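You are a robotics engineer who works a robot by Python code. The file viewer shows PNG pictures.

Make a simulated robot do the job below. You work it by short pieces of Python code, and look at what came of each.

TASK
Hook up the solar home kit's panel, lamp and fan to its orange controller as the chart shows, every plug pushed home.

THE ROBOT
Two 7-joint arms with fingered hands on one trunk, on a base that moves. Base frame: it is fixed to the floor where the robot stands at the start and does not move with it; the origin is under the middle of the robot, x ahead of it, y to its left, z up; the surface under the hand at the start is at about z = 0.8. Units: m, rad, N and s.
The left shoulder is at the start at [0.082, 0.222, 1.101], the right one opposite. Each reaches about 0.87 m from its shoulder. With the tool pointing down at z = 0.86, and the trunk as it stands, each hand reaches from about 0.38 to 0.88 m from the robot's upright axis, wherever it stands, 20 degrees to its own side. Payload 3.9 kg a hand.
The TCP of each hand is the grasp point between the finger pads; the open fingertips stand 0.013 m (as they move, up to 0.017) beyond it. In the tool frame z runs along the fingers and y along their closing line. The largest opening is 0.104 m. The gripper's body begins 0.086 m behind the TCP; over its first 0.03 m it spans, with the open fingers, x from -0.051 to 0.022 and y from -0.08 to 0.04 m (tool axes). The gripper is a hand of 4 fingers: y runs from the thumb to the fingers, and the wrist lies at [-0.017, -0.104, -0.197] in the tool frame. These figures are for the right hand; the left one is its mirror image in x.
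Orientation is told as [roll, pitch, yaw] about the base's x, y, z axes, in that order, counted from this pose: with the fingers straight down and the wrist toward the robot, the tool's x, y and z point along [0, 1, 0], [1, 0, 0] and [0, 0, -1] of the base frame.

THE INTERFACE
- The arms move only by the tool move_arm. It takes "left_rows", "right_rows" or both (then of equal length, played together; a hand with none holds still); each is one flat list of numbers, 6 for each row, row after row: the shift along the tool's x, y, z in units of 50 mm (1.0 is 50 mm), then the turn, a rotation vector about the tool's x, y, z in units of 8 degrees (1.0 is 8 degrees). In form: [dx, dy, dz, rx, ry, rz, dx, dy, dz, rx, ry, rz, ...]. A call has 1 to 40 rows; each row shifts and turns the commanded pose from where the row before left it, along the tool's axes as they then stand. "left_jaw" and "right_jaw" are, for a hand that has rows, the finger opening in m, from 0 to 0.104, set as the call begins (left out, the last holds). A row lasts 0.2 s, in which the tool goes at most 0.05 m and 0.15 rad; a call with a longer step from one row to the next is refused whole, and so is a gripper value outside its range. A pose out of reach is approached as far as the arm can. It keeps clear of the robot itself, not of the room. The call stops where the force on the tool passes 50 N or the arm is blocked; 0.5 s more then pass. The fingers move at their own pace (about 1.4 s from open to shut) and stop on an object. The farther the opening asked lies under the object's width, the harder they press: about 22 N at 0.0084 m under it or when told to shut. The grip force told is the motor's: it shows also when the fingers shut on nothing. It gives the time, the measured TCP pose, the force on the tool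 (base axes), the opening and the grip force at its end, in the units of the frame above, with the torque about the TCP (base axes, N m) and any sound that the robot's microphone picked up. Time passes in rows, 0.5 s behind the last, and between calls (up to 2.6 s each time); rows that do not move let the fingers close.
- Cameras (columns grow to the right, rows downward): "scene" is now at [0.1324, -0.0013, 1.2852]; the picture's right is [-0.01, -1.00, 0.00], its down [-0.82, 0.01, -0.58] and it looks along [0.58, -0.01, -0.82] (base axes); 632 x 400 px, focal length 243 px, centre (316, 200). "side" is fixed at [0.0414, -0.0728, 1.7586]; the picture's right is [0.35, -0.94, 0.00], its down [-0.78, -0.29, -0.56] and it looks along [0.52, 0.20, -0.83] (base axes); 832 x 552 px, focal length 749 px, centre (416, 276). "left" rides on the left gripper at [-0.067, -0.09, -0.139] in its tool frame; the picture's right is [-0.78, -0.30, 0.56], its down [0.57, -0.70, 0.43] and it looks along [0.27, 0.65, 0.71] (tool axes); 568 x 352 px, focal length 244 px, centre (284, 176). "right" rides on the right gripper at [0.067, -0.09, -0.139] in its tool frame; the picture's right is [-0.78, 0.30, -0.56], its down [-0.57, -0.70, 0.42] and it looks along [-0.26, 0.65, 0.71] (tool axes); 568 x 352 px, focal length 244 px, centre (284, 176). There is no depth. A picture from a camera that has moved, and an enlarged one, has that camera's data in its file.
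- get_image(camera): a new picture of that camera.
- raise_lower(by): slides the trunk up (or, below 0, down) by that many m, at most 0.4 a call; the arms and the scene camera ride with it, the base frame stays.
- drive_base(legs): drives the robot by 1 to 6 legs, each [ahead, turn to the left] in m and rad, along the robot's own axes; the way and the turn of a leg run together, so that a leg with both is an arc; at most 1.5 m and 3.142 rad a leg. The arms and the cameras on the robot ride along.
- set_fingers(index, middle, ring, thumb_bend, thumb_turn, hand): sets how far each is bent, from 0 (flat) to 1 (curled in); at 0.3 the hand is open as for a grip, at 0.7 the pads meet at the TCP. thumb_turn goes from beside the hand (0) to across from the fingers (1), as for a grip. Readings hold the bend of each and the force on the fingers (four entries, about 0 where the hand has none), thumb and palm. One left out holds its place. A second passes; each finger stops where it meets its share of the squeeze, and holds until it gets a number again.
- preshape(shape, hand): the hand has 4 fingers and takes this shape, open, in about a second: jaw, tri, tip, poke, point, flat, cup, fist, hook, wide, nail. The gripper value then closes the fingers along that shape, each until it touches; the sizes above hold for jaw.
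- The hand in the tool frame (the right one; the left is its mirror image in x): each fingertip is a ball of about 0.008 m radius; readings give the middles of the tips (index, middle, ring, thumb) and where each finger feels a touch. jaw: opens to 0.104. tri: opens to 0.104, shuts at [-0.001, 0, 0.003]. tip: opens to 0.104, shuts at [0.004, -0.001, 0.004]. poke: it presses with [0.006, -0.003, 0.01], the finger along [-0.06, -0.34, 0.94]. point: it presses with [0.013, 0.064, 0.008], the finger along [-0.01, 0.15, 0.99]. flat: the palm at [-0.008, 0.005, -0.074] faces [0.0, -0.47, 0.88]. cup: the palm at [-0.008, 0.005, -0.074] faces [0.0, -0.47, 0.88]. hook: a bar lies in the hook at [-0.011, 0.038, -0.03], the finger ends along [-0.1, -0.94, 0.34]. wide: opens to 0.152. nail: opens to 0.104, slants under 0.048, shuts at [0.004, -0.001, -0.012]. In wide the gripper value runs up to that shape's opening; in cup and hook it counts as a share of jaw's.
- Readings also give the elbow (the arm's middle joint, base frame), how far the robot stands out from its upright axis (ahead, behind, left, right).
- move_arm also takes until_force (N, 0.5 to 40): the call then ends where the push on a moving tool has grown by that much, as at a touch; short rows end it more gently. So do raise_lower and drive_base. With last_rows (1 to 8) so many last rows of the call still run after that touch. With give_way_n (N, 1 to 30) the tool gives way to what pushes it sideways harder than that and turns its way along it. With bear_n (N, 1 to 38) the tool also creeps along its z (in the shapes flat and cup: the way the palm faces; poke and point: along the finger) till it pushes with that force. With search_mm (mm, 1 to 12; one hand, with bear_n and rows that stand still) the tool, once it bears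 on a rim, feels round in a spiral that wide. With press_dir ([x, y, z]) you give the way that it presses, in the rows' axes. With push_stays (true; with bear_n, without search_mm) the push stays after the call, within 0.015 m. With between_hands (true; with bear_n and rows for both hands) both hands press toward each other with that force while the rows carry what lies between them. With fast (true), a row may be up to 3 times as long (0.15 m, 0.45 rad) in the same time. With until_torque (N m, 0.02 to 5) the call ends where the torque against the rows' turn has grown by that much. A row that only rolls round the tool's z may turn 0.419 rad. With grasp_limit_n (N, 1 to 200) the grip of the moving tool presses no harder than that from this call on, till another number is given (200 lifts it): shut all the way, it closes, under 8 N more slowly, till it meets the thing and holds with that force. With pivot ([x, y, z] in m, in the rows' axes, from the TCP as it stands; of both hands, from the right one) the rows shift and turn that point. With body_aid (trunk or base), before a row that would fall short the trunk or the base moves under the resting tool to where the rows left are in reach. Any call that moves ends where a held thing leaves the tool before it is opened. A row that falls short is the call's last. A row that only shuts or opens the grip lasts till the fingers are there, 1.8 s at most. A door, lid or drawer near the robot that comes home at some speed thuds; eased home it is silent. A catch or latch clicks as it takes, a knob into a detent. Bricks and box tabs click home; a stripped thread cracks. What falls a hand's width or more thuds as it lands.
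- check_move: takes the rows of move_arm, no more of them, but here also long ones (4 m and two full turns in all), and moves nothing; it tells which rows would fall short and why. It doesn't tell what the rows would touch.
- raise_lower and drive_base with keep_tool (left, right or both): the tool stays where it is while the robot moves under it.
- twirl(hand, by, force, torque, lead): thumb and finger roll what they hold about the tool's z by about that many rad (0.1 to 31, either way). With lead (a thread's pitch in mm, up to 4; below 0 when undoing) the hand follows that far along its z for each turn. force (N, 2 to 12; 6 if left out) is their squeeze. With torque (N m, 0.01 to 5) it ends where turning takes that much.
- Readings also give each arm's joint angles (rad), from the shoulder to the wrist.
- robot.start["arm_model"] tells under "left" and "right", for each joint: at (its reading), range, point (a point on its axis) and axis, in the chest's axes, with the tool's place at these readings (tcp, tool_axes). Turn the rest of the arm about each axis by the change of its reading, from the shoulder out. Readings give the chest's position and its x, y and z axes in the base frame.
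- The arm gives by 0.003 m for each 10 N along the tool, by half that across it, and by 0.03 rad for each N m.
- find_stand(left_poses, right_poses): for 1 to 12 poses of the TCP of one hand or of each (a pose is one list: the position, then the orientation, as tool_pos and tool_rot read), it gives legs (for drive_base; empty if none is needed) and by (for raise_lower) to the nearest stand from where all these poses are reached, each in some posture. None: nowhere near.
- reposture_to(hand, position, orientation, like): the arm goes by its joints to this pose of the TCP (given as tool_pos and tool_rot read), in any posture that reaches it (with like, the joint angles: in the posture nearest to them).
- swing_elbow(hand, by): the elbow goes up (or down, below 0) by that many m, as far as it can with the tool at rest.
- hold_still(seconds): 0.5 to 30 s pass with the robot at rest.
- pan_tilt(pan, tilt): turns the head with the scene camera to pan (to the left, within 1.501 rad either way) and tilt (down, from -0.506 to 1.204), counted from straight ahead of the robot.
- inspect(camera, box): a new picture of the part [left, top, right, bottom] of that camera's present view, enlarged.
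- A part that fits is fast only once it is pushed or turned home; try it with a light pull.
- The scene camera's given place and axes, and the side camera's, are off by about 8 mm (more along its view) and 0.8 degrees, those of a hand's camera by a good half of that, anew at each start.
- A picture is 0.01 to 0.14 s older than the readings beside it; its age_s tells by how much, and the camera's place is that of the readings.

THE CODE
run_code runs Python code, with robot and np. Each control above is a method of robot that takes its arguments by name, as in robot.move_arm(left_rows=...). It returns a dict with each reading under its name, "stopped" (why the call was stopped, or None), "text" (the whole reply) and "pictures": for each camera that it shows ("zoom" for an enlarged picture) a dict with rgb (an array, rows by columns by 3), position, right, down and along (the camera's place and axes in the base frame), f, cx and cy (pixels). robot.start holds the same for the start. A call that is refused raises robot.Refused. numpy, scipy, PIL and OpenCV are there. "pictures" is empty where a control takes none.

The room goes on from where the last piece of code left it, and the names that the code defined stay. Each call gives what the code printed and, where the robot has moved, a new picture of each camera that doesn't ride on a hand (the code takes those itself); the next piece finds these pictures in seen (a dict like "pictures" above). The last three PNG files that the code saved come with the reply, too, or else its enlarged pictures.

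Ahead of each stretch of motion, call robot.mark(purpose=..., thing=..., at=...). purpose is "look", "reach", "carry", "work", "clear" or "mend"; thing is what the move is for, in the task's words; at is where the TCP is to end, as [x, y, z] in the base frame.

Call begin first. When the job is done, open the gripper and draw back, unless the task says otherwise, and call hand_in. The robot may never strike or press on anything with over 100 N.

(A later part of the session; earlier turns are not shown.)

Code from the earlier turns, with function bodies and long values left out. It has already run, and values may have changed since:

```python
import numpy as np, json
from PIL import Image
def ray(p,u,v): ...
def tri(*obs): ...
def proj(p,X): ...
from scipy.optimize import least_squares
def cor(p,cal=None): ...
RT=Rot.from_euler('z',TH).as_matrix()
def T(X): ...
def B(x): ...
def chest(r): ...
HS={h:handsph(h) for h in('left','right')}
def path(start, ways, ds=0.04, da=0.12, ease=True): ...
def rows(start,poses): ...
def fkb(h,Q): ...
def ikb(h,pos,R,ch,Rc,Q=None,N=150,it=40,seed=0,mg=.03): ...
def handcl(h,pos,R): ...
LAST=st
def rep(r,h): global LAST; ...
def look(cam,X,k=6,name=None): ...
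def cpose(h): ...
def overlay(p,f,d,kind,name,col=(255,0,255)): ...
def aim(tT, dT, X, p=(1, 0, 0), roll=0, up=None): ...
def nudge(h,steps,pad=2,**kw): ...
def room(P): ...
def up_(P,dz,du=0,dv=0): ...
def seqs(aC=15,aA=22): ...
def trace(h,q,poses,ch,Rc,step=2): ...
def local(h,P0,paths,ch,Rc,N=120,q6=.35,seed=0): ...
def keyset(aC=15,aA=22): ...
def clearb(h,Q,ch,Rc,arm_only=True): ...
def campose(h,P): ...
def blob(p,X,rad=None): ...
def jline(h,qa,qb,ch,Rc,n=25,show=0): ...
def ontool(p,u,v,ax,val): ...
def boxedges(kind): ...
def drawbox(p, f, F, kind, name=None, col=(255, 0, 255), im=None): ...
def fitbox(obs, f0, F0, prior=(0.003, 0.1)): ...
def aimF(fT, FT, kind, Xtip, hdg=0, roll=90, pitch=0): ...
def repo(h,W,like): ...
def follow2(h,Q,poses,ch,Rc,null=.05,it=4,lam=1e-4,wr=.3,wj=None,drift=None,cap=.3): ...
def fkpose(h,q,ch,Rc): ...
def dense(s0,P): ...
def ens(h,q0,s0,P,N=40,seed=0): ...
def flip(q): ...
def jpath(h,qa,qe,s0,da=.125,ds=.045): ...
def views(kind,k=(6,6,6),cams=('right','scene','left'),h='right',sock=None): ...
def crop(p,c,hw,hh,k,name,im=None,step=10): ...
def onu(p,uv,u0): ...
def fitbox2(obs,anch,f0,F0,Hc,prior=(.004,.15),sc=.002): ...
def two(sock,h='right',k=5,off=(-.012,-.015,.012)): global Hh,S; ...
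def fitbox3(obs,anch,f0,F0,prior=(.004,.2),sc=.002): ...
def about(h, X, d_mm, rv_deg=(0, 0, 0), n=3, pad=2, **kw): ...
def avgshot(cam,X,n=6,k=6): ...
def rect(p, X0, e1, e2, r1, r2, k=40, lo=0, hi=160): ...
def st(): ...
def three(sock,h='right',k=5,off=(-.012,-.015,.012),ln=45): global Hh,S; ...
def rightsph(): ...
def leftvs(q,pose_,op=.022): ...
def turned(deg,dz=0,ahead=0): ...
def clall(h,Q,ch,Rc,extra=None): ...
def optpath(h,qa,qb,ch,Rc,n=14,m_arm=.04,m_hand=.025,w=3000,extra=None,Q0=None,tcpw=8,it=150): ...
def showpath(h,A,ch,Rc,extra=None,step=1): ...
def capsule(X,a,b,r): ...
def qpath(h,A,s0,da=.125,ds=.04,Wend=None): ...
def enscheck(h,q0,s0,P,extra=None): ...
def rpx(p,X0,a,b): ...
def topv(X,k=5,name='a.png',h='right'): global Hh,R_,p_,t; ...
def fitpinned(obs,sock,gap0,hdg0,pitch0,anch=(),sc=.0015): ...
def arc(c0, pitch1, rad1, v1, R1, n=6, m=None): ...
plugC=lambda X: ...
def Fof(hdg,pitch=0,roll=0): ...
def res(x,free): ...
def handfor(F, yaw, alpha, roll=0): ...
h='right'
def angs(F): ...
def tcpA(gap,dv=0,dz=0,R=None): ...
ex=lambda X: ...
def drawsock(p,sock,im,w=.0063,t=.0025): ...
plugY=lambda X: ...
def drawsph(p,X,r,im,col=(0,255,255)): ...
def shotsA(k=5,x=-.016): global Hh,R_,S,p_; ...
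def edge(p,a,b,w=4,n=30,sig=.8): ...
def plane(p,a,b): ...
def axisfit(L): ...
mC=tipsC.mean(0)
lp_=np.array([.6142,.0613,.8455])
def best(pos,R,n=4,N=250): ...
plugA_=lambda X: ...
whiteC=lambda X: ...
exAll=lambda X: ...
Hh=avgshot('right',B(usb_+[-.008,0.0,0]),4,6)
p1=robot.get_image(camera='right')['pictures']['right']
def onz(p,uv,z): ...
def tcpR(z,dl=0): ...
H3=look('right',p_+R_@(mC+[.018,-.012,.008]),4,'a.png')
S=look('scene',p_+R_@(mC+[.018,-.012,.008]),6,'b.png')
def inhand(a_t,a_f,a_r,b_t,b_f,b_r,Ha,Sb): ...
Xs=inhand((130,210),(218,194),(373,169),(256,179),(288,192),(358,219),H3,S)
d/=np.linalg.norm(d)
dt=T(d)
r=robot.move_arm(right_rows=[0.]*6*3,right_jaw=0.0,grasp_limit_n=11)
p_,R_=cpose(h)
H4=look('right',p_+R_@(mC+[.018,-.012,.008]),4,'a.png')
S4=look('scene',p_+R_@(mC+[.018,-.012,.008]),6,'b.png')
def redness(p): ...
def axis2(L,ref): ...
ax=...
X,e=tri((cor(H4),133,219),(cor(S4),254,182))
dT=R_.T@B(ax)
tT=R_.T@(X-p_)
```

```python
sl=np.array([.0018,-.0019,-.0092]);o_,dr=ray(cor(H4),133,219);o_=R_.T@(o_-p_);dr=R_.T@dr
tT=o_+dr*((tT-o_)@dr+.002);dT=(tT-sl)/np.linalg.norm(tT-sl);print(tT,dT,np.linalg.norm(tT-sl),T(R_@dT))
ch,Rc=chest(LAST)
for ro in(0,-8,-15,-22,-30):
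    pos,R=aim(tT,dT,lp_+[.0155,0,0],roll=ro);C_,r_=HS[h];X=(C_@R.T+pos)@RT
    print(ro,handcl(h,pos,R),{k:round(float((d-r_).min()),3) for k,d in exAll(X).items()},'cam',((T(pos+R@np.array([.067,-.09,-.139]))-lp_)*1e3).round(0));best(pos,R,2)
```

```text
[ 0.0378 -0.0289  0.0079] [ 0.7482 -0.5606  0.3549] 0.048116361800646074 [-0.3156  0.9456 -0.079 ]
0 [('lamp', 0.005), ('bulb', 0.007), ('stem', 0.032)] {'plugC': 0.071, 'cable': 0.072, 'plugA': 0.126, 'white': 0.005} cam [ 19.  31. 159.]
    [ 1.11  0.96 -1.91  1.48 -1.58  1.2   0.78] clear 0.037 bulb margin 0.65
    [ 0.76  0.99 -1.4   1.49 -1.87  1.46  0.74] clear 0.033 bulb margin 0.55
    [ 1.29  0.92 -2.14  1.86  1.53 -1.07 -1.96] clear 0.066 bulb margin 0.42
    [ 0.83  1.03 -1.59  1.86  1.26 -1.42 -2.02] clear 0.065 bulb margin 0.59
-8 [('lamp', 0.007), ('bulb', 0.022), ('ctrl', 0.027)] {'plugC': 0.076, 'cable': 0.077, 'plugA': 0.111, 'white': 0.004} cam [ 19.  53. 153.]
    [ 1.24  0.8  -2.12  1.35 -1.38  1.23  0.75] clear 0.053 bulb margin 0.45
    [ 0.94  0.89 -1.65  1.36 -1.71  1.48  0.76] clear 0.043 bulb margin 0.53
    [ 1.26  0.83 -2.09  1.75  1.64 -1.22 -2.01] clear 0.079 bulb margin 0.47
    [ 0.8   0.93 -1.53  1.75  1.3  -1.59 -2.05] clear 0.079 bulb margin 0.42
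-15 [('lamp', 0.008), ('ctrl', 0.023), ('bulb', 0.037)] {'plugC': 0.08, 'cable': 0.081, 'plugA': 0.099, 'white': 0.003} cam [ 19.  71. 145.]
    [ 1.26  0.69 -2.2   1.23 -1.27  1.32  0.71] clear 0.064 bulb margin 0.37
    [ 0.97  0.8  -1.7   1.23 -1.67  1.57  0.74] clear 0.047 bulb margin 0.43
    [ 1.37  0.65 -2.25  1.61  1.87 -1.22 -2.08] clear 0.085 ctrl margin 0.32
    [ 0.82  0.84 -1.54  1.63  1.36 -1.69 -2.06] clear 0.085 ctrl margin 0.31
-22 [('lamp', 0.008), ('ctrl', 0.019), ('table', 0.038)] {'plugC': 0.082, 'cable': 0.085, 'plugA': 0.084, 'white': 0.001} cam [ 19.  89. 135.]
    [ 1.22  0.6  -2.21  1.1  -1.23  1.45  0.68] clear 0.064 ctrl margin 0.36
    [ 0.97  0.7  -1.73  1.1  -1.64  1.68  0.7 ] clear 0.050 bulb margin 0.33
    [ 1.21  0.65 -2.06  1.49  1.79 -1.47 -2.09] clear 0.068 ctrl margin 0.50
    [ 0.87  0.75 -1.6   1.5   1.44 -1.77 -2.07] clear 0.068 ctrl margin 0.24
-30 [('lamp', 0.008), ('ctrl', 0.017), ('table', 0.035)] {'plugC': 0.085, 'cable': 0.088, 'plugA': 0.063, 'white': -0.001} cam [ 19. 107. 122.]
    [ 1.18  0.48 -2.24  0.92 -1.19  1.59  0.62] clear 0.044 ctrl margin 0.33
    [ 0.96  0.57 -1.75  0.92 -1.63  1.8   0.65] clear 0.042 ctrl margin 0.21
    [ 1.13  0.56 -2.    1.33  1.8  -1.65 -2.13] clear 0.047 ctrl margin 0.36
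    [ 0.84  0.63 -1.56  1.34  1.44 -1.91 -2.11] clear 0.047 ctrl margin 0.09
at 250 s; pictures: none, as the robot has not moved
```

```python
HS0=(np.array(HS[h][0]).copy(),np.array(HS[h][1]).copy())
HS[h]=(np.r_[HS0[0],[tT-dT*.003,tT-dT*.02]],np.r_[HS0[1],[.003,.006]])
pL,RL=aim(tT,dT,lp_+[-.02,0,0],roll=-12)
s0=cpose(h);q0=np.array(LAST['right_joint angles'])
pv=pL+B([-.006,-.03,.055])
qv=ikb(h,pv,RL,ch,Rc,Q=[[1.0,.9,-1.7,1.35,-1.65,1.5,.75]])[0][0];print(qv.round(2))
qm=np.array([.28,1.84,-1.3,1.97,-1.4,.72,-.94])
Q0=np.r_[np.linspace(q0,qm,9)[1:],np.linspace(qm,qv,8)[1:-1]]
A=optpath(h,q0,qv,ch,Rc,n=14,m_arm=.05,m_hand=.04,extra=exAll,Q0=Q0,tcpw=20);showpath(h,A,ch,Rc,exAll,1)
for q in A[::2]:
    p,R=fkpose(h,q,ch,Rc);d=T(R@dT);print(T(p+R@sl).round(3),np.degrees([np.arctan2(d[1],d[0]),np.arcsin(d[2])]).round(0))
P=qpath(h,A,s0,da=.11,ds=.035);H=enscheck(h,q0,s0,P,exAll)
```

```text
[ 1.03  1.   -1.72  1.64 -1.65  1.55  0.92]
0 [ 0.746 -0.254  0.832] [-0.02  1.67 -1.46  1.44 -1.07 -0.47 -2.37] arm 0.117 chart hand 0.033 table
1 [ 0.726 -0.241  0.838] [ 0.04  1.73 -1.49  1.51 -1.11 -0.3  -2.15] arm 0.115 chart hand 0.039 table
2 [ 0.703 -0.229  0.842] [ 0.11  1.78 -1.52  1.57 -1.15 -0.14 -1.93] arm 0.114 chart hand 0.040 table
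3 [ 0.679 -0.217  0.846] [ 0.17  1.81 -1.55  1.63 -1.18  0.03 -1.7 ] arm 0.112 chart hand 0.040 table
4 [ 0.654 -0.205  0.85 ] [ 0.24  1.83 -1.58  1.68 -1.22  0.19 -1.48] arm 0.110 chart hand 0.041 table
5 [ 0.628 -0.193  0.856] [ 0.31  1.85 -1.6   1.73 -1.25  0.35 -1.26] arm 0.107 chart hand 0.045 table
6 [ 0.602 -0.182  0.863] [ 0.39  1.85 -1.62  1.79 -1.29  0.52 -1.04] arm 0.099 ring hand 0.040 ring
7 [ 0.577 -0.17   0.872] [ 0.46  1.85 -1.64  1.84 -1.32  0.68 -0.82] arm 0.090 ring hand 0.039 ring
8 [ 0.557 -0.155  0.885] [ 0.54  1.83 -1.65  1.88 -1.35  0.84 -0.59] arm 0.084 ring hand 0.039 fan
9 [ 0.537 -0.131  0.898] [ 0.63  1.78 -1.66  1.93 -1.38  0.99 -0.37] arm 0.077 ring hand 0.038 fan
10 [ 0.533 -0.098  0.907] [ 0.73  1.71 -1.65  1.94 -1.42  1.11 -0.15] arm 0.068 ring hand 0.038 ring
11 [ 0.533 -0.066  0.91 ] [ 0.81  1.59 -1.65  1.92 -1.47  1.22  0.06] arm 0.068 ring hand 0.040 fan
12 [ 0.535 -0.036  0.912] [ 0.89  1.46 -1.65  1.89 -1.52  1.32  0.27] arm 0.049 bulb hand 0.039 fan
13 [ 0.539 -0.007  0.911] [ 0.96  1.32 -1.66  1.84 -1.57  1.41  0.49] arm 0.048 bulb hand 0.039 chart
14 [0.535 0.01  0.902] [ 1.    1.16 -1.69  1.75 -1.6   1.49  0.71] arm 0.055 bulb hand 0.038 lamp
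15 [0.541 0.029 0.891] [ 1.03  1.   -1.72  1.64 -1.65  1.55  0.92] arm 0.076 bulb hand 0.031 lamp
[ 0.744 -0.254  0.841] [108.  -5.]
[ 0.704 -0.231  0.851] [90.  6.]
[ 0.656 -0.207  0.859] [68.  4.]
[ 0.606 -0.185  0.871] [49. -7.]
[ 0.561 -0.157  0.893] [ 33. -21.]
[ 0.537 -0.099  0.916] [ 22. -27.]
[ 0.538 -0.036  0.921] [ 13. -23.]
[0.535 0.011 0.912] [  4. -10.]
rows 26 end [ 1.13  0.99 -1.85  1.64 -1.56  1.47  0.92] sd [0.16 0.03 0.21 0.16 1.36 1.25 1.18] arm clearance min/10%/median 0.038 0.046 0.046 chart max step 0.85
at 250 s; pictures: none, as the robot has not moved
```

```python
vs=np.array([T(p)[1] for p,R in P]);k=int(np.argmin(abs(vs+.12)))+1;print(k,len(P))
Hk=enscheck(h,q0,s0,P[:k],exAll);d_,ks=clall(h,Hk.reshape(-1,7),ch,Rc,exAll);print('min all',d_.min());assert d_.min()>.025
r=robot.move_arm(right_rows=rows(s0,P[:k]),right_jaw=0.0,grasp_limit_n=11);rep(r,h);print(r.get('right_touch'))
p_,R_=cpose(h)
H5=look('right',p_+R_@(mC+[.018,-.012,.008]),4,'a.png');S5=look('scene',B([.66,-.15,.82]),2.2,'b.png')
p1=robot.get_image(camera='right')['pictures']['right'];p1['cam']='right'
Image.fromarray(np.asarray(p1['rgb'])).resize((1136,704)).save('c.png')
```

```text
18 26
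rows 18 end [ 0.89  1.74 -1.88  1.94 -1.39  1.03 -0.25] sd [0.35 0.01 0.38 0.15 1.26 0.85 1.16] arm clearance min/10%/median 0.038 0.046 0.071 chart max step 0.85
min all -0.015467905800297459
Traceback (most recent call last):
  File "code231", line 3, in <module>
    Hk=enscheck(h,q0,s0,P[:k],exAll);d_,ks=clall(h,Hk.reshape(-1,7),ch,Rc,exAll);print('min all',d_.min());assert d_.min()>.025
                                                                                                                  ^^^^^^^^^^^^^
AssertionError
at 250 s; pictures: none, as the robot has not moved
```

```python
D=d_.reshape(len(Hk),Hk.shape[1],d_.shape[1],-1);print(D.shape)
for m in range(Hk.shape[1]):
    i=np.unravel_index(D[:,m].argmin(),D[:,m].shape);e=np.linalg.norm((fkb(h,Hk[:,m])[0]@Rc.T+ch)[-1]-P[k-1][0])
    print(m,Hk[-1,m].round(2),'min %.3f'%D[:,m].min(),'step',i[0],'sph',i[1],ks[i[2]],'maxstep %.2f'%abs(np.diff(Hk[:,m],axis=0)).max(),'err %.3f'%e)
```

```text
(36, 60, 53, 19)
0 [ 1.41  1.71 -2.41  2.3   1.59 -0.93 -2.98] min 0.001 step 19 sph 47 ring maxstep 0.30 err 0.001
1 [ 1.26  1.74 -2.25  2.31  1.57 -0.97 -2.98] min 0.009 step 20 sph 47 ring maxstep 0.26 err 0.001
2 [ 1.    1.73 -2.    1.94 -1.37  1.01 -0.26] min 0.009 step 17 sph 47 ring maxstep 0.85 err 0.000
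3 [ 1.13  1.72 -2.15  1.94 -1.35  0.98 -0.26] min 0.034 step 0 sph 52 table maxstep 0.25 err 0.000
4 [ 1.02  1.73 -2.03  1.94 -1.37  1.   -0.26] min 0.034 step 0 sph 52 table maxstep 0.25 err 0.000
5 [ 1.38  1.72 -2.38  2.3   1.58 -0.94 -2.98] min 0.007 step 19 sph 47 ring maxstep 0.38 err 0.001
6 [ 1.16  1.71 -2.19  1.93 -1.35  0.97 -0.27] min 0.034 step 0 sph 52 table maxstep 0.25 err 0.000
7 [ 0.96  1.73 -1.96  1.94 -1.38  1.01 -0.26] min 0.034 step 0 sph 52 table maxstep 0.14 err 0.000
8 [ 1.4   1.72 -2.41  2.3   1.58 -0.94 -2.98] min 0.008 step 19 sph 47 ring maxstep 0.45 err 0.001
9 [ 1.32  1.73 -2.32  2.3   1.58 -0.96 -2.98] min 0.032 step 20 sph 47 ring maxstep 0.27 err 0.001
10 [ 1.26  1.74 -2.25  2.31  1.57 -0.97 -2.98] min 0.001 step 19 sph 47 ring maxstep 0.36 err 0.001
11 [ 1.28  1.74 -2.27  2.31  1.57 -0.97 -2.98] min 0.021 step 20 sph 47 ring maxstep 0.28 err 0.001
12 [ 1.03  1.73 -2.04  1.94 -1.37  1.   -0.26] min 0.034 step 0 sph 52 table maxstep 0.33 err 0.000
13 [ 1.41  1.71 -2.41  2.3   1.59 -0.93 -2.98] min -0.002 step 19 sph 47 ring maxstep 0.53 err 0.001
14 [ 1.04  1.73 -2.05  1.94 -1.37  1.   -0.26] min 0.034 step 0 sph 52 table maxstep 0.19 err 0.000
15 [ 1.44  1.71 -2.45  2.3   1.59 -0.92 -2.98] min 0.004 step 21 sph 47 ring maxstep 0.59 err 0.001
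16 [ 0.96  1.73 -1.96  1.94 -1.38  1.01 -0.26] min 0.034 step 0 sph 52 table maxstep 0.24 err 0.000
17 [ 1.01  1.73 -2.02  1.94 -1.37  1.   -0.26] min 0.034 step 0 sph 52 table maxstep 0.19 err 0.000
18 [ 1.31  1.74 -2.3   2.3   1.57 -0.96 -2.98] min 0.034 step 0 sph 52 table maxstep 0.46 err 0.001
19 [ 1.21  1.75 -2.2   2.31  1.57 -0.98 -2.98] min 0.034 step 0 sph 52 table maxstep 0.26 err 0.001
20 [ 0.87  1.74 -1.86  1.94 -1.39  1.03 -0.25] min 0.034 step 0 sph 52 table maxstep 0.22 err 0.000
21 [ 0.85  1.74 -1.84  1.94 -1.39  1.03 -0.25] min 0.034 step 0 sph 52 table maxstep 0.24 err 0.000
22 [ 0.99  1.73 -1.99  1.94 -1.38  1.01 -0.26] min 0.034 step 0 sph 52 table maxstep 0.22 err 0.000
23 [ 0.75  1.74 -1.73  1.94 -1.4   1.05 -0.25] min 0.034 step 0 sph 52 table maxstep 0.21 err 0.000
24 [ 0.76  1.74 -1.74  1.94 -1.4   1.05 -0.25] min 0.034 step 0 sph 52 table maxstep 0.11 err 0.000
25 [ 1.07  1.72 -2.09  1.94 -1.36  0.99 -0.26] min 0.034 step 0 sph 52 table maxstep 0.25 err 0.000
26 [ 0.92  1.74 -1.91  1.94 -1.38  1.02 -0.25] min 0.034 step 0 sph 52 table maxstep 0.16 err 0.000
27 [ 0.91  1.74 -1.9   1.94 -1.38  1.02 -0.25] min 0.034 step 0 sph 52 table maxstep 0.13 err 0.000
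28 [ 0.84  1.74 -1.83  1.94 -1.39  1.03 -0.25] min 0.034 step 0 sph 52 table maxstep 0.20 err 0.000
29 [ 0.93  1.74 -1.92  1.94 -1.38  1.02 -0.25] min 0.034 step 0 sph 52 table maxstep 0.22 err 0.000
30 [ 0.97  1.73 -1.97  1.94 -1.38  1.01 -0.26] min 0.034 step 0 sph 52 table maxstep 0.23 err 0.000
31 [ 1.42  1.71 -2.43  2.3   1.59 -0.93 -2.98] min -0.015 step 22 sph 47 ring maxstep 0.31 err 0.000
32 [ 0.77  1.74 -1.75  1.94 -1.4   1.05 -0.25] min 0.034 step 0 sph 52 table maxstep 0.22 err 0.000
33 [ 1.34  1.73 -2.34  2.3   1.58 -0.95 -2.98] min -0.007 step 22 sph 47 ring maxstep 0.26 err 0.000
34 [ 1.23  1.75 -2.22  2.31  1.57 -0.98 -2.98] min 0.023 step 22 sph 47 ring maxstep 0.24 err 0.000
35 [ 0.87  1.74 -1.86  1.94 -1.39  1.03 -0.25] min 0.034 step 0 sph 52 table maxstep 0.20 err 0.000
36 [ 0.74  1.74 -1.71  1.94 -1.4   1.05 -0.25] min 0.034 step 0 sph 52 table maxstep 0.16 err 0.000
37 [ 0.93  1.74 -1.92  1.94 -1.38  1.02 -0.25] min 0.034 step 0 sph 52 table maxstep 0.23 err 0.000
38 [ 0.8   1.74 -1.78  1.94 -1.4   1.04 -0.25] min 0.034 step 0 sph 52 table maxstep 0.39 err 0.000
39 [ 0.86  1.74 -1.85  1.94 -1.39  1.03 -0.25] min 0.034 step 0 sph 52 table maxstep 0.32 err 0.000
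40 [ 0.74  1.74 -1.71  1.94 -1.4   1.05 -0.25] min 0.034 step 0 sph 52 table maxstep 0.11 err 0.000
41 [ 0.82  1.74 -1.8   1.94 -1.39  1.04 -0.25] min 0.034 step 0 sph 52 table maxstep 0.11 err 0.000
42 [ 0.5   1.74 -1.45  1.94 -1.42  1.09 -0.24] min 0.034 step 0 sph 52 table maxstep 0.16 err 0.000
43 [ 0.62  1.75 -1.58  1.94 -1.41  1.07 -0.24] min 0.034 step 0 sph 52 table maxstep 0.13 err 0.000
44 [ 0.54  1.74 -1.49  1.94 -1.42  1.08 -0.24] min 0.034 step 0 sph 52 table maxstep 0.11 err 0.000
45 [ 0.44  1.74 -1.37  1.94 -1.43  1.1  -0.24] min 0.034 step 0 sph 52 table maxstep 0.11 err 0.000
46 [ 0.66  1.75 -1.63  1.94 -1.41  1.06 -0.24] min 0.034 step 0 sph 52 table maxstep 0.13 err 0.000
47 [ 0.55  1.74 -1.5   1.94 -1.42  1.08 -0.24] min 0.034 step 0 sph 52 table maxstep 0.11 err 0.000
48 [ 0.69  1.74 -1.66  1.94 -1.4   1.06 -0.24] min 0.034 step 0 sph 52 table maxstep 0.15 err 0.000
49 [ 0.61  1.75 -1.57  1.94 -1.41  1.07 -0.24] min 0.034 step 0 sph 52 table maxstep 0.14 err 0.000
50 [ 0.39  1.74 -1.32  1.94 -1.43  1.11 -0.24] min 0.034 step 0 sph 52 table maxstep 0.15 err 0.000
51 [ 0.12  1.71 -1.02  1.93 -1.46  1.16 -0.23] min 0.034 step 0 sph 52 table maxstep 0.11 err 0.000
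52 [ 0.16  1.72 -1.05  1.93 -1.46  1.15 -0.23] min 0.034 step 0 sph 52 table maxstep 0.15 err 0.000
53 [ 0.23  1.73 -1.14  1.93 -1.45  1.14 -0.23] min 0.034 step 0 sph 52 table maxstep 0.13 err 0.000
54 [ 0.23  1.73 -1.14  1.93 -1.45  1.14 -0.23] min 0.034 step 0 sph 52 table maxstep 0.19 err 0.000
55 [ 0.51  1.74 -1.46  1.94 -1.42  1.09 -0.24] min 0.034 step 0 sph 52 table maxstep 0.11 err 0.000
56 [ 0.26  1.73 -1.17  1.94 -1.45  1.13 -0.23] min 0.034 step 0 sph 52 table maxstep 0.16 err 0.000
57 [ 0.34  1.73 -1.26  1.94 -1.44  1.12 -0.23] min 0.034 step 0 sph 52 table maxstep 0.12 err 0.000
58 [ 0.54  1.74 -1.49  1.94 -1.42  1.08 -0.24] min 0.034 step 0 sph 52 table maxstep 0.11 err 0.000
59 [ 0.65  1.75 -1.61  1.94 -1.41  1.06 -0.24] min 0.034 step 0 sph 52 table maxstep 0.13 err 0.000
at 250 s; pictures: none, as the robot has not moved
```

```python
exW=lambda X:{**exAll(X),'wide':np.linalg.norm(X-[.68,-.08,.93],axis=1)-.085}
A=optpath(h,q0,qv,ch,Rc,n=14,m_arm=.05,m_hand=.04,extra=lambda X:{**exAll(X),'wide':capsule(X,[.67,-.11,.85],[.67,-.11,1.0],.045)},Q0=A[1:-1],tcpw=20);showpath(h,A,ch,Rc,exAll,1)
P=qpath(h,A,s0,da=.10,ds=.035)
for k in(9,11,13):
    Hk=enscheck(h,q0,s0,P[:k],exAll);d_,ks=clall(h,Hk.reshape(-1,7),ch,Rc,exAll);print(k,T(P[k-1][0]),'min all',d_.min().round(3),'crossed',(Hk[-1,:,5]>0).mean())
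print(robot.check_move(right_rows=rows(s0,P))['text'][:300])
```

```text
0 [ 0.746 -0.254  0.832] [-0.02  1.67 -1.46  1.44 -1.07 -0.47 -2.37] arm 0.117 chart hand 0.033 table
1 [ 0.719 -0.25   0.84 ] [ 0.03  1.75 -1.5   1.52 -1.11 -0.32 -2.13] arm 0.109 chart hand 0.041 table
2 [ 0.692 -0.244  0.849] [ 0.08  1.81 -1.53  1.61 -1.15 -0.17 -1.9 ] arm 0.101 chart hand 0.047 table
3 [ 0.664 -0.239  0.859] [ 0.13  1.88 -1.57  1.69 -1.19 -0.02 -1.67] arm 0.095 chart hand 0.054 table
4 [ 0.635 -0.235  0.87 ] [ 0.19  1.93 -1.6   1.77 -1.23  0.13 -1.44] arm 0.090 chart hand 0.063 table
5 [ 0.607 -0.224  0.883] [ 0.26  1.98 -1.62  1.86 -1.27  0.28 -1.21] arm 0.085 chart hand 0.074 table
6 [ 0.582 -0.208  0.897] [ 0.33  2.01 -1.64  1.94 -1.31  0.43 -0.99] arm 0.084 chart hand 0.072 ring
7 [ 0.561 -0.185  0.913] [ 0.42  2.04 -1.64  2.02 -1.36  0.57 -0.76] arm 0.085 chart hand 0.062 ring
8 [ 0.547 -0.156  0.931] [ 0.52  2.05 -1.64  2.1  -1.41  0.71 -0.54] arm 0.090 chart hand 0.046 chart
9 [ 0.543 -0.116  0.941] [ 0.64  1.99 -1.61  2.13 -1.47  0.86 -0.34] arm 0.095 chart hand 0.040 chart
10 [ 0.545 -0.083  0.937] [ 0.73  1.85 -1.6   2.09 -1.51  1.01 -0.13] arm 0.093 chart hand 0.040 chart
11 [ 0.543 -0.058  0.927] [ 0.81  1.69 -1.61  2.03 -1.53  1.13  0.08] arm 0.085 chart hand 0.041 chart
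12 [ 0.542 -0.032  0.919] [ 0.88  1.53 -1.63  1.95 -1.55  1.25  0.29] arm 0.067 bulb hand 0.039 fan
13 [ 0.541 -0.008  0.911] [ 0.94  1.36 -1.65  1.86 -1.58  1.36  0.5 ] arm 0.049 bulb hand 0.039 chart
14 [0.535 0.009 0.902] [ 0.99  1.18 -1.68  1.77 -1.61  1.47  0.72] arm 0.053 bulb hand 0.038 lamp
15 [0.541 0.029 0.891] [ 1.03  1.   -1.72  1.64 -1.65  1.55  0.92] arm 0.076 bulb hand 0.031 lamp
rows 9 end [ 0.13  1.91 -1.61  1.77 -0.83 -0.01 -1.93] sd [0.19 0.   0.2  0.04 0.24 0.05 0.25] arm clearance min/10%/median 0.079 0.081 0.094 chart max step 0.29
9 [ 0.6484 -0.2363  0.8646] min all 0.034 crossed 0.4
rows 11 end [ 0.07  1.96 -1.52  1.81 -1.01  0.14 -1.56] sd [0.28 0.01 0.25 0.13 0.78 0.18 0.77] arm clearance min/10%/median 0.034 0.035 0.087 chart max step 0.46
11 [ 0.6237 -0.2307  0.875 ] min all 0.034 crossed 0.55
rows 13 end [-0.22  2.   -1.15  1.89 -1.19  0.3  -1.17] sd [0.55 0.06 0.49 0.14 0.97 0.24 0.89] arm clearance min/10%/median 0.032 0.033 0.084 chart max step 0.59
13 [ 0.598  -0.219   0.8875] min all 0.032 crossed 0.55
every row is in reach
right fingertips at the last pose, as now bent (base frame): [[0.512, 0.169, 0.906], [0.481, 0.186, 0.937], [0.462, 0.194, 0.936], [0.51, 0.187, 0.904]]
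at 250 s; pictures: scene, side
```

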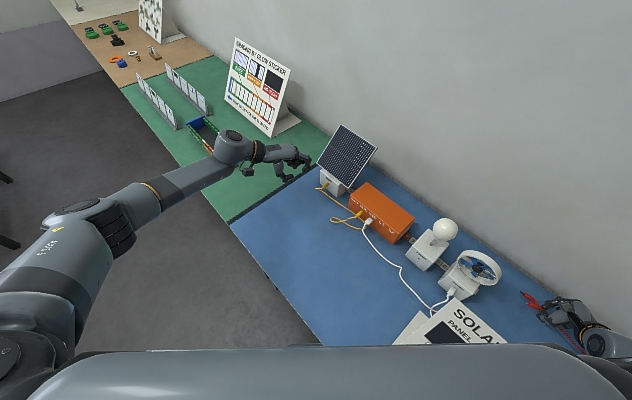

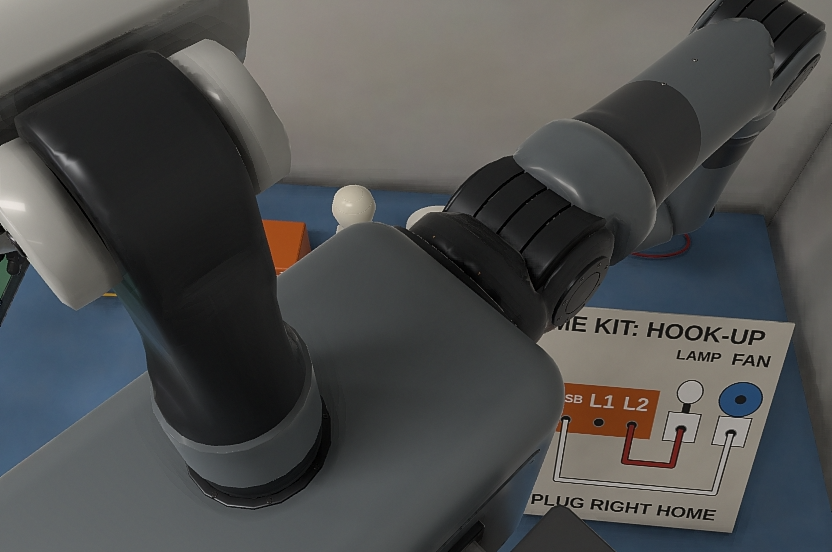

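```python
k=14
Hk=enscheck(h,q0,s0,P[:k],exAll);d_,ks=clall(h,Hk.reshape(-1,7),ch,Rc,exAll);print('min all',d_.min());assert d_.min()>.02
r=robot.move_arm(right_rows=rows(s0,P[:k]),right_jaw=0.0,grasp_limit_n=11);rep(r,h);print(r.get('right_touch'))
p_,R_=cpose(h);print('off',(T(p_-P[k-1][0])*1e3).round(1))
H5=look('right',p_+R_@(mC+[.018,-.012,.008]),4,'a.png');S5=look('scene',B([.68,-.2,.82]),2.2,'b.png')
p1=robot.get_image(camera='right')['pictures']['right'];p1['cam']='right'
Image.fromarray(np.asarray(p1['rgb'])).resize((1136,704)).save('c.png')
```

```text
rows 14 end [-0.23  2.02 -1.11  1.93 -1.21  0.36 -1.05] sd [0.6  0.1  0.52 0.14 1.04 0.27 0.93] arm clearance min/10%/median 0.032 0.033 0.083 chart max step 0.59
min all 0.0323175888591454
t 252.8 stop: None | T [ 0.5829 -0.2127  0.896 ] rot [-0.122, 0.553, -1.265] F [-0.4 -0.4 -1.6] M [0.01, -0.04, 0.01] open 0.0 grip 5.4
  q [0.0, 2.018, -1.339, 1.932, -1.257, 0.361, -1.04] elb [ 0.539 -0.299  1.447] chest z 1.3493 clear (0.076, 'ring', 51)
  tips [[0.0075, 0.0044, -0.0122], [-0.0111, -0.0032, -0.0549], [-0.0299, -0.004, -0.0627], [-0.0012, -0.0112, -0.0141]] ff [3.8, 0.1, 0.1, 0.0, 3.1, 0.0] bend [0.76, 1.0, 1.0, 0.51, 1.0]
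   ["right joints allow a turn about the tool's z of: [5.411, -0.349]"]
[[0.0044, 0.0004, -0.0101], None, None, [0.0036, -0.0055, -0.0096]]
off [-0.2 -2.9  1.1]
at 253 s; pictures: scene, side, a.png, b.png, c.png
```

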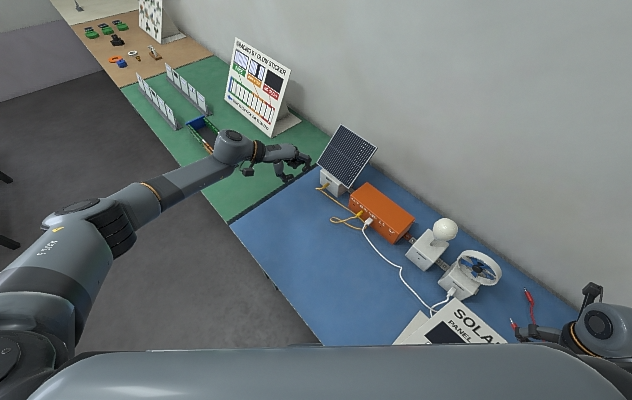

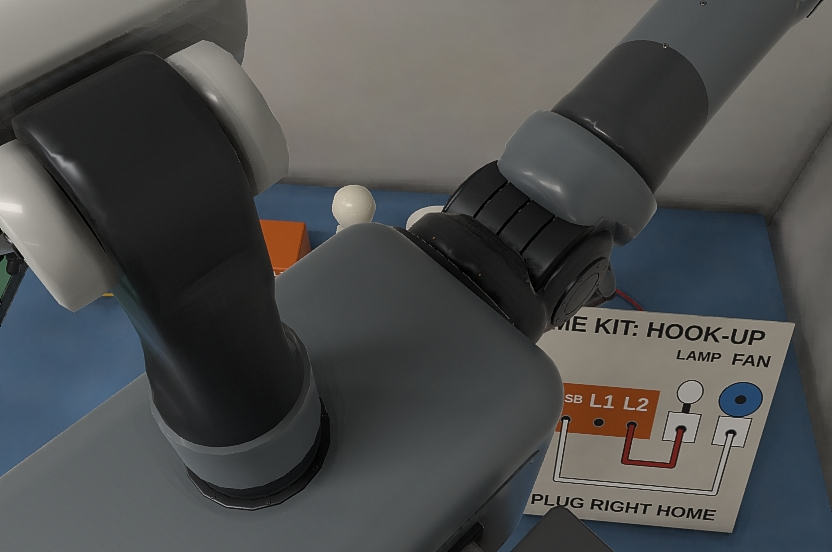

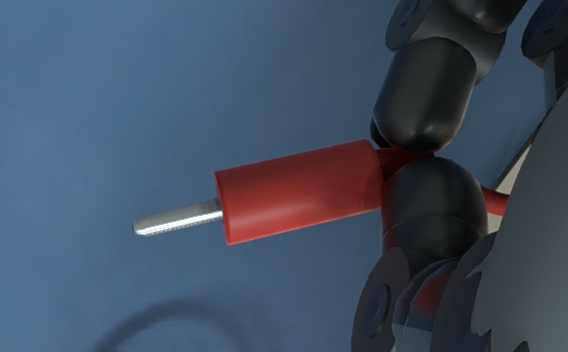

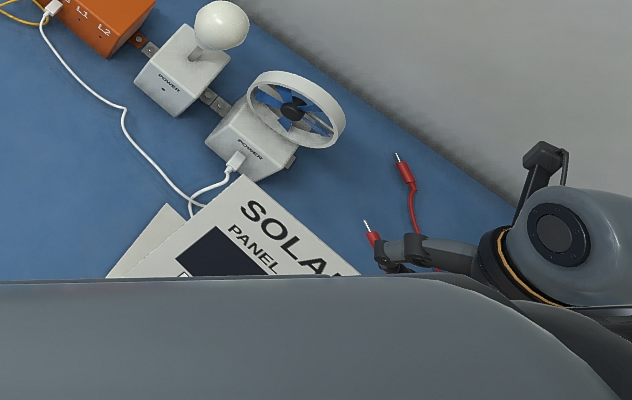

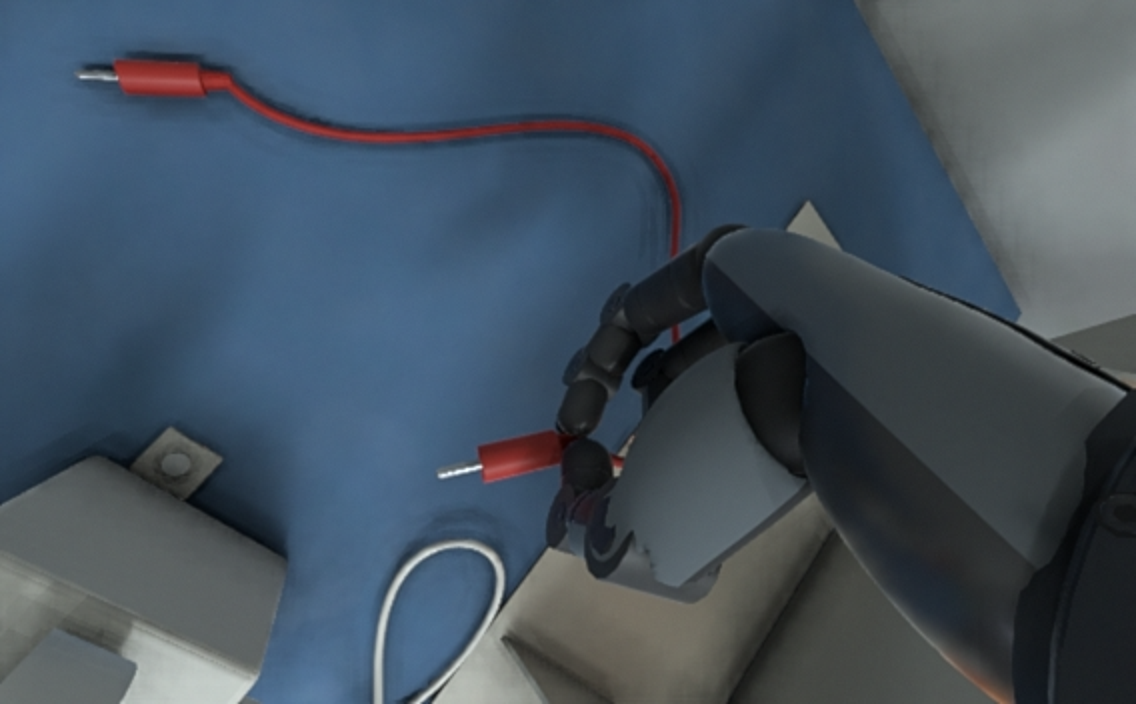

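```python
ch,Rc=chest(LAST);s0=cpose(h);q0=np.array(LAST['right_joint angles'])
A=optpath(h,q0,qv,ch,Rc,n=9,m_arm=.05,m_hand=.04,extra=exAll,Q0=A[7:15][np.linspace(0,7,9).round().astype(int)],tcpw=20);showpath(h,A,ch,Rc,exAll,1)
P=qpath(h,A,s0,da=.11,ds=.035)
P2=P[:-1]+path(P[-2],[(pv,RL),(pL,RL)],.025,.1)
H=enscheck(h,q0,s0,P2,exAll);d_,ks=clall(h,H.reshape(-1,7),ch,Rc,plugC);i=np.unravel_index(d_.argmin(),d_.shape);print('min all',d_.min(),i[1],ks[i[2]],'arm',d_[:,:19].min(),'hand',d_[:,19:51].min())
assert d_[:,:51].min()>.022 and d_.min()>.01
r=robot.move_arm(right_rows=rows(s0,P2)+[0.]*6);rep(r,h);print(r.get('right_touch'))
p_,R_=cpose(h);print('off',(T(p_-pL)*1e3).round(1))
p1=robot.get_image(camera='right')['pictures']['right'];p1['cam']='right'
Image.fromarray(np.asarray(p1['rgb'])).resize((1136,704)).save('a.png')
S=look('scene',B(lp_+[-.02,0,0]),6,'b.png')
Lf=look('left',B(lp_+[-.02,0,0]),6,'c.png')
```

```text
0 [ 0.585 -0.213  0.895] [ 0.    2.02 -1.34  1.93 -1.26  0.36 -1.04] arm 0.081 chart hand 0.076 ring
1 [ 0.57  -0.187  0.895] [ 0.12  1.98 -1.37  1.95 -1.29  0.52 -0.85] arm 0.083 chart hand 0.062 ring
2 [ 0.555 -0.162  0.896] [ 0.23  1.93 -1.4   1.97 -1.32  0.67 -0.66] arm 0.084 chart hand 0.047 fan
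3 [ 0.54  -0.137  0.9  ] [ 0.35  1.87 -1.43  1.98 -1.36  0.82 -0.47] arm 0.083 chart hand 0.039 fan
4 [ 0.532 -0.106  0.904] [ 0.47  1.79 -1.46  1.98 -1.39  0.96 -0.27] arm 0.080 ring hand 0.039 fan
5 [ 0.532 -0.076  0.909] [ 0.6   1.7  -1.48  1.97 -1.44  1.09 -0.08] arm 0.071 ring hand 0.039 cable
6 [ 0.532 -0.048  0.908] [ 0.71  1.58 -1.51  1.93 -1.48  1.2   0.11] arm 0.070 bulb hand 0.040 fan
7 [ 0.534 -0.02   0.909] [ 0.82  1.45 -1.55  1.89 -1.54  1.3   0.3 ] arm 0.049 bulb hand 0.039 chart
8 [0.535 0.003 0.909] [ 0.91  1.31 -1.6   1.84 -1.58  1.4   0.51] arm 0.049 bulb hand 0.040 chart
9 [0.532 0.016 0.9  ] [ 0.97  1.16 -1.66  1.75 -1.61  1.49  0.72] arm 0.057 bulb hand 0.039 lamp
10 [0.541 0.029 0.891] [ 1.03  1.   -1.72  1.64 -1.65  1.55  0.92] arm 0.077 bulb hand 0.031 lamp
rows 19 end [ 0.93  0.82 -1.65  1.37 -1.71  1.55  0.84] sd [0.11 0.01 0.17 0.   0.12 0.09 0.01] arm clearance min/10%/median 0.042 0.047 0.048 bulb max step 0.11
min all 0.020334964815149518 51 lamp arm 0.04168885105853131 hand 0.036984144913734376
t 257.1 stop: None | T [0.5472 0.0611 0.8387] rot [0.415, 0.043, -1.89] F [-0.7  0.4 -0.7] M [0.0, -0.01, -0.02] open 0.0 grip 4.6
  q [0.681, 0.803, -1.278, 1.375, -1.979, 1.747, 0.791] elb [ 0.577 -0.092  1.196] chest z 1.3493 clear (0.02, 'lamp', 51)
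  tips [[0.0081, 0.004, -0.0121], [-0.0106, -0.0026, -0.0551], [-0.0301, -0.0055, -0.0616], [-0.0012, -0.0112, -0.0141]] ff [4.3, 0.0, 0.0, 0.0, 4.0, 0.1] bend [0.76, 0.99, 1.0, 0.51, 1.0]
   ["right joints allow a turn about the tool's z of: [2.618, -3.142]"]
[[0.0034, -0.0003, -0.0101], None, None, [0.0025, -0.0063, -0.0071]]
off [-0.1  3.3  0.8]
at 257 s; pictures: scene, side, a.png, b.png, c.png
```

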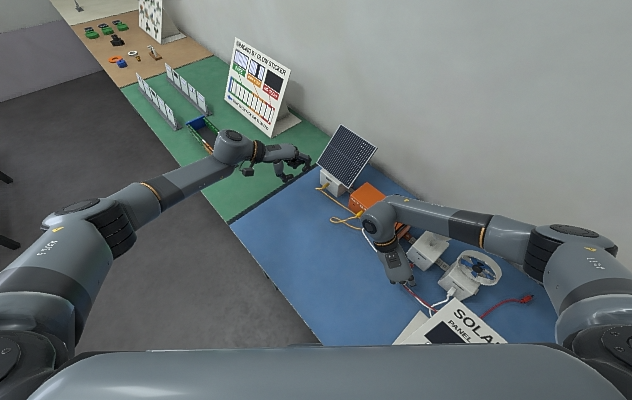

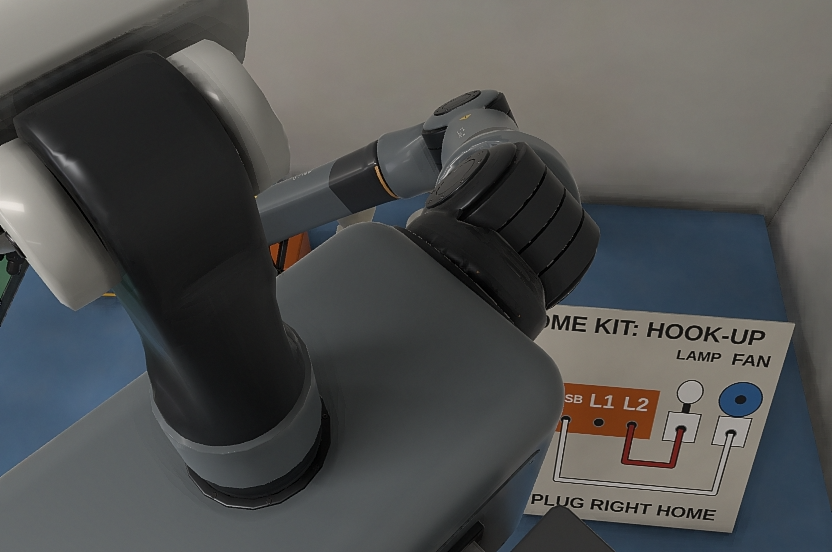

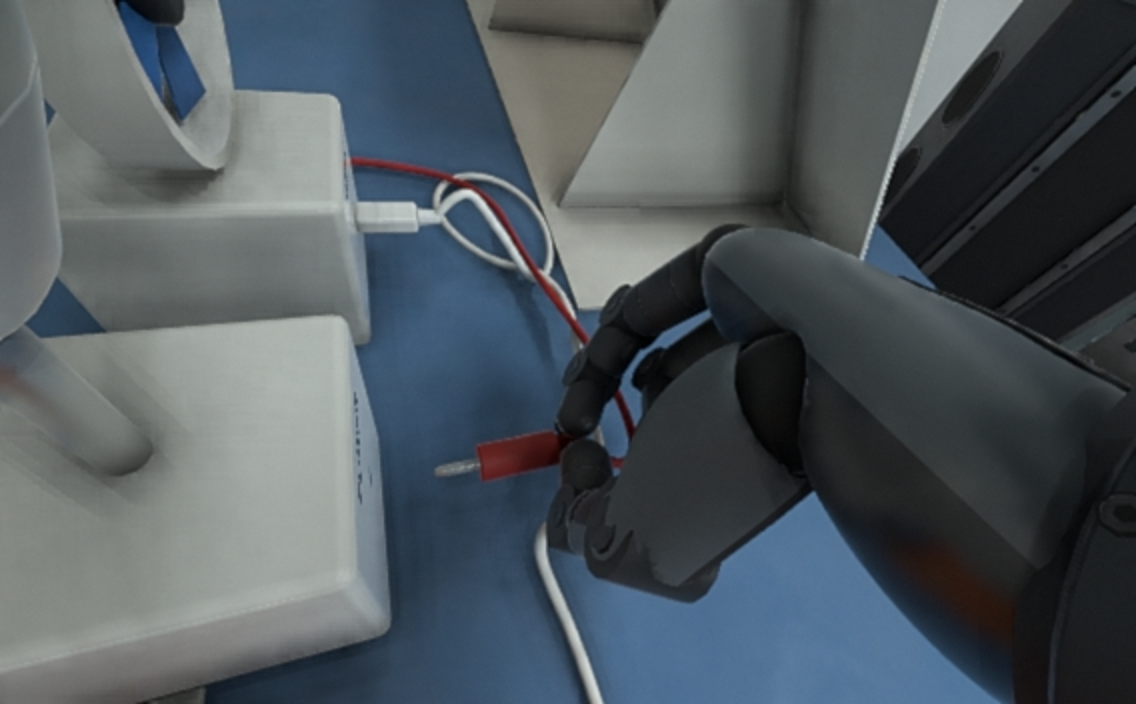

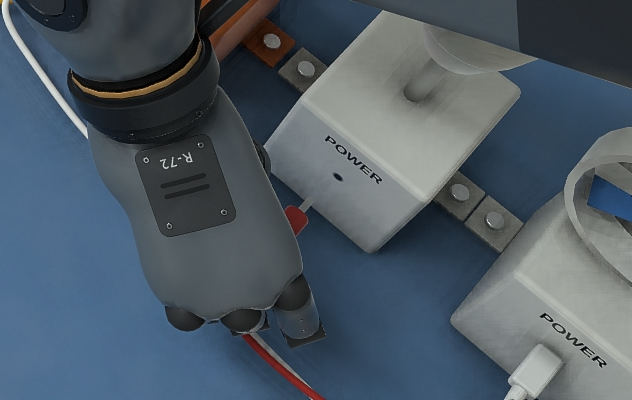

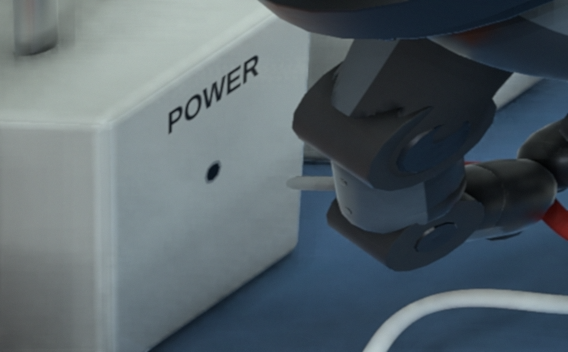

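```python
def u8(p): p['rgb']=np.asarray(p['rgb']).astype(np.uint8);return p
def shotsR(sock,x=-.022,k=4,cs=(325,195),cl=(280,178)):
    global S,Hh,Lf,p_,R_
    S=u8(avgshot('scene',B(sock+[-.012,0,0]),4));Hh=u8(avgshot('right',B(sock+[x,0,0]),3,k));Lf=u8(avgshot('left',B(sock+[-.012,0,0]),4));p_,R_=cpose(h)
    crop(Hh,(284,176),284,176,2,'a.png',step=20);crop(S,(316,200),45,40,10,'b.png');crop(Lf,(284,176),90,55,6,'c.png')
shotsR(lp_)
```

```text
a.png origin 0 0 k 2
b.png origin 271 160 k 10
c.png origin 194 121 k 6
at 257 s; pictures: a.png, b.png, c.png
```

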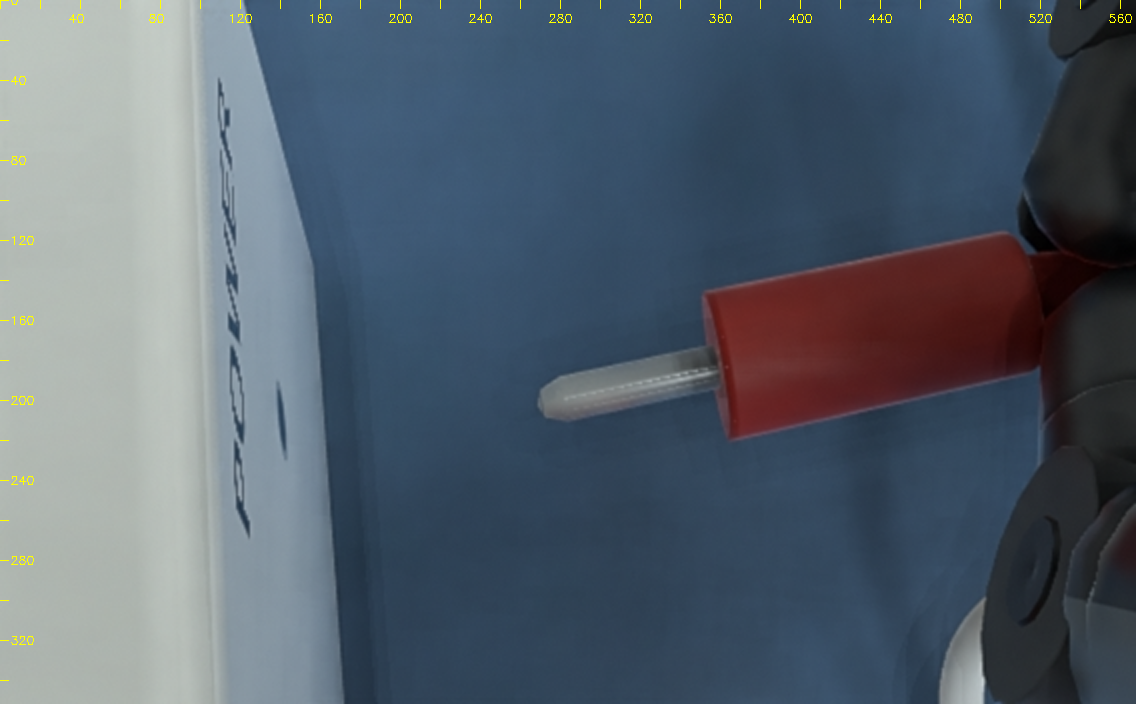

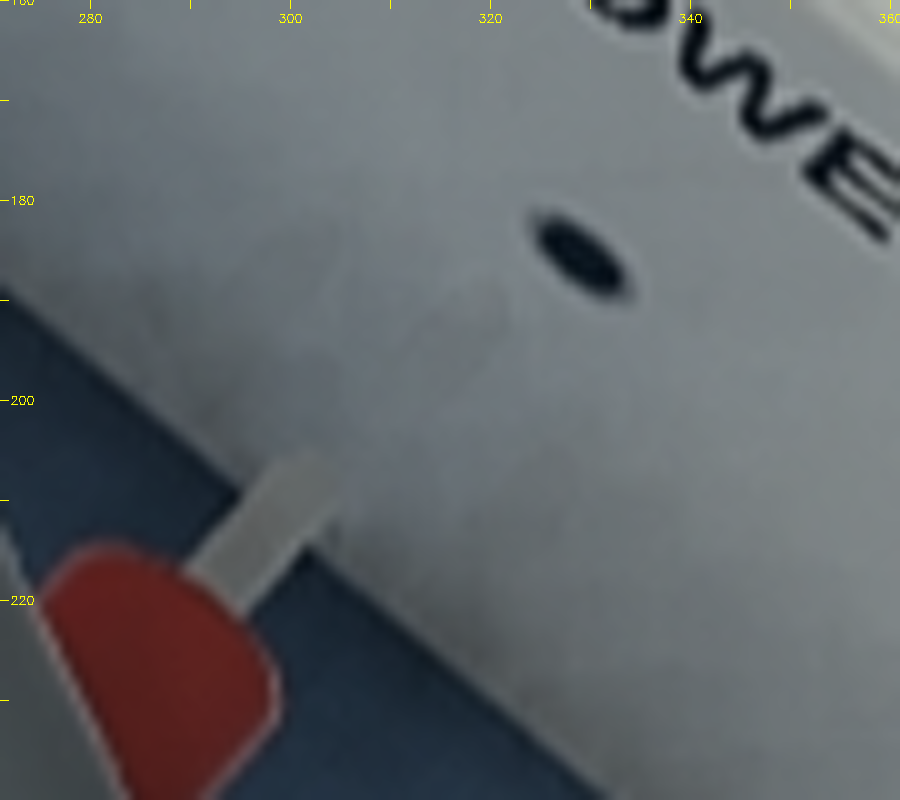

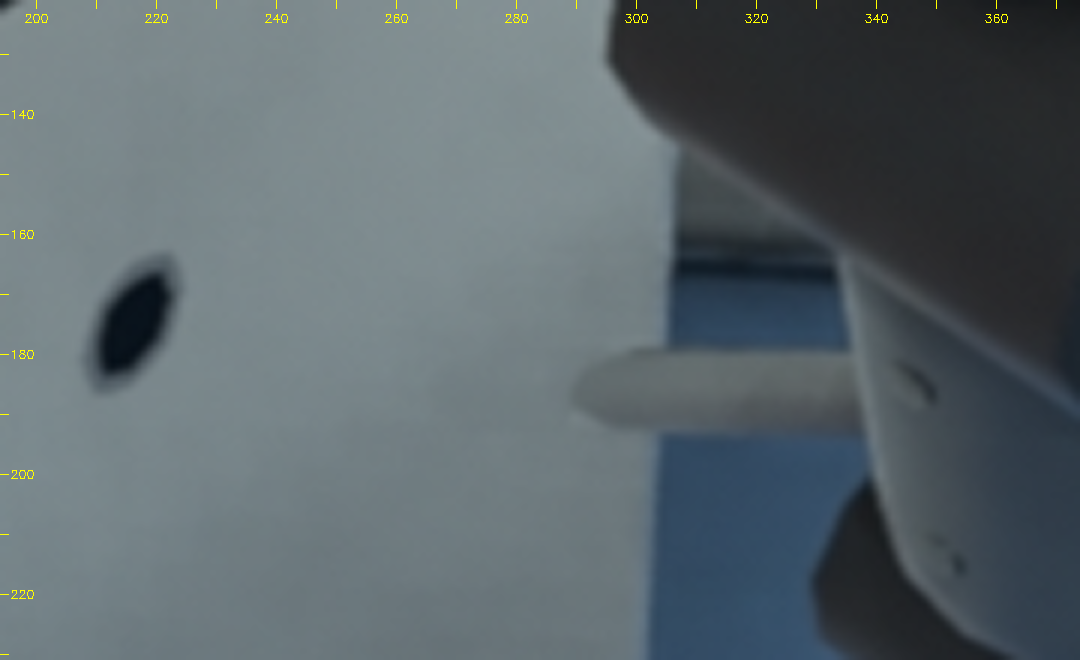

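```python
def relpt(sock,obs,w=None):
    # obs: (picture, socket px, point px); each picture is anchored on the socket
    def res(x): return np.concatenate([((proj(cor(p),B(sock+x))-proj(cor(p),B(sock)))-(np.array(b)-np.array(a)))/(2 if p['cam']=='right' else 1) for p,a,b in obs])
    s=least_squares(res,[-.01,0,0],x_scale=.001);print('rel mm',(s.x*1e3).round(1),'res',res(s.x).round(1));return s.x
def axis3(L):
    N_=[]
    for p,a_,b_,w in L:
        a2,b2,e=edge(redness(p) if w>3 else p,a_,b_,w);n=plane(p,a2,b2);N_.append(n*np.linalg.norm(np.array(a_)-b_)**.5);print(p['cam'],a2.round(1),b2.round(1),round(e,2),n.round(3))
    N_=np.array(N_);a=np.linalg.svd(N_)[2][-1];a*=np.sign(a[0]);print('hdg %.1f pitch %.1f'%tuple(np.degrees([np.arctan2(a[1],a[0]),np.arcsin(a[2])])),np.degrees(N_@a/np.linalg.norm(N_,axis=1)).round(1));return a
tip=relpt(lp_,[(Hh,(141,210),(270.5,201)),(S,(329,185.6),(303.5,205.5)),(Lf,(216.2,174.9),(290.5,186))])
fr=relpt(lp_,[(Hh,(141,210),(359,183)),(S,(329,185.6),(287.8,223.3))])
ax=axis3([(Hh,(362,143.5),(492,117.5),4),(Hh,(375,217.5),(505,187),4),(Lf,(309,179.3),(333,179.7),2.5),(Lf,(306,193.3),(334,193.7),2.5),(S,(294,211),(290,215.7),2),(S,(301,215.3),(296.3,220.5),2)])
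print('model tip',((T(p_+R_@tT)-lp_)*1e3).round(1),T(R_@dT))
```

```text
rel mm [-18.6   2.4  -0.3] res [-0.4  0.8  0.1  0.4  0.3 -0.3]
rel mm [-32.5   2.3   0.6] res [0.2 0.2 0.4 0. ]
right [362.1 143.9] [492.  117.6] 0.06 [-0.03   0.91  -0.413]
right [375.1 218.1] [505.3 188.4] 0.1 [-0.03   0.938 -0.345]
left [309.  179.5] [333.  179.5] 0.08 [-0.072  0.477 -0.876]
left [306.  193.6] [334.  192.5] 0.77 [-0.125  0.457 -0.881]
scene [294.2 211.2] [290.  215.7] 0.04 [-0.003  1.     0.004]
scene [301.  215.3] [296.5 220.7] 0.05 [-0.022  1.    -0.012]
hdg -0.7 pitch -6.6 [ 0.3 -0.1  1.3 -1.6 -0.9 -1.9]
model tip [-20.1   3.2   0.8] [ 1.     -0.0021 -0.0003]
at 257 s; pictures: none, as the robot has not moved
```

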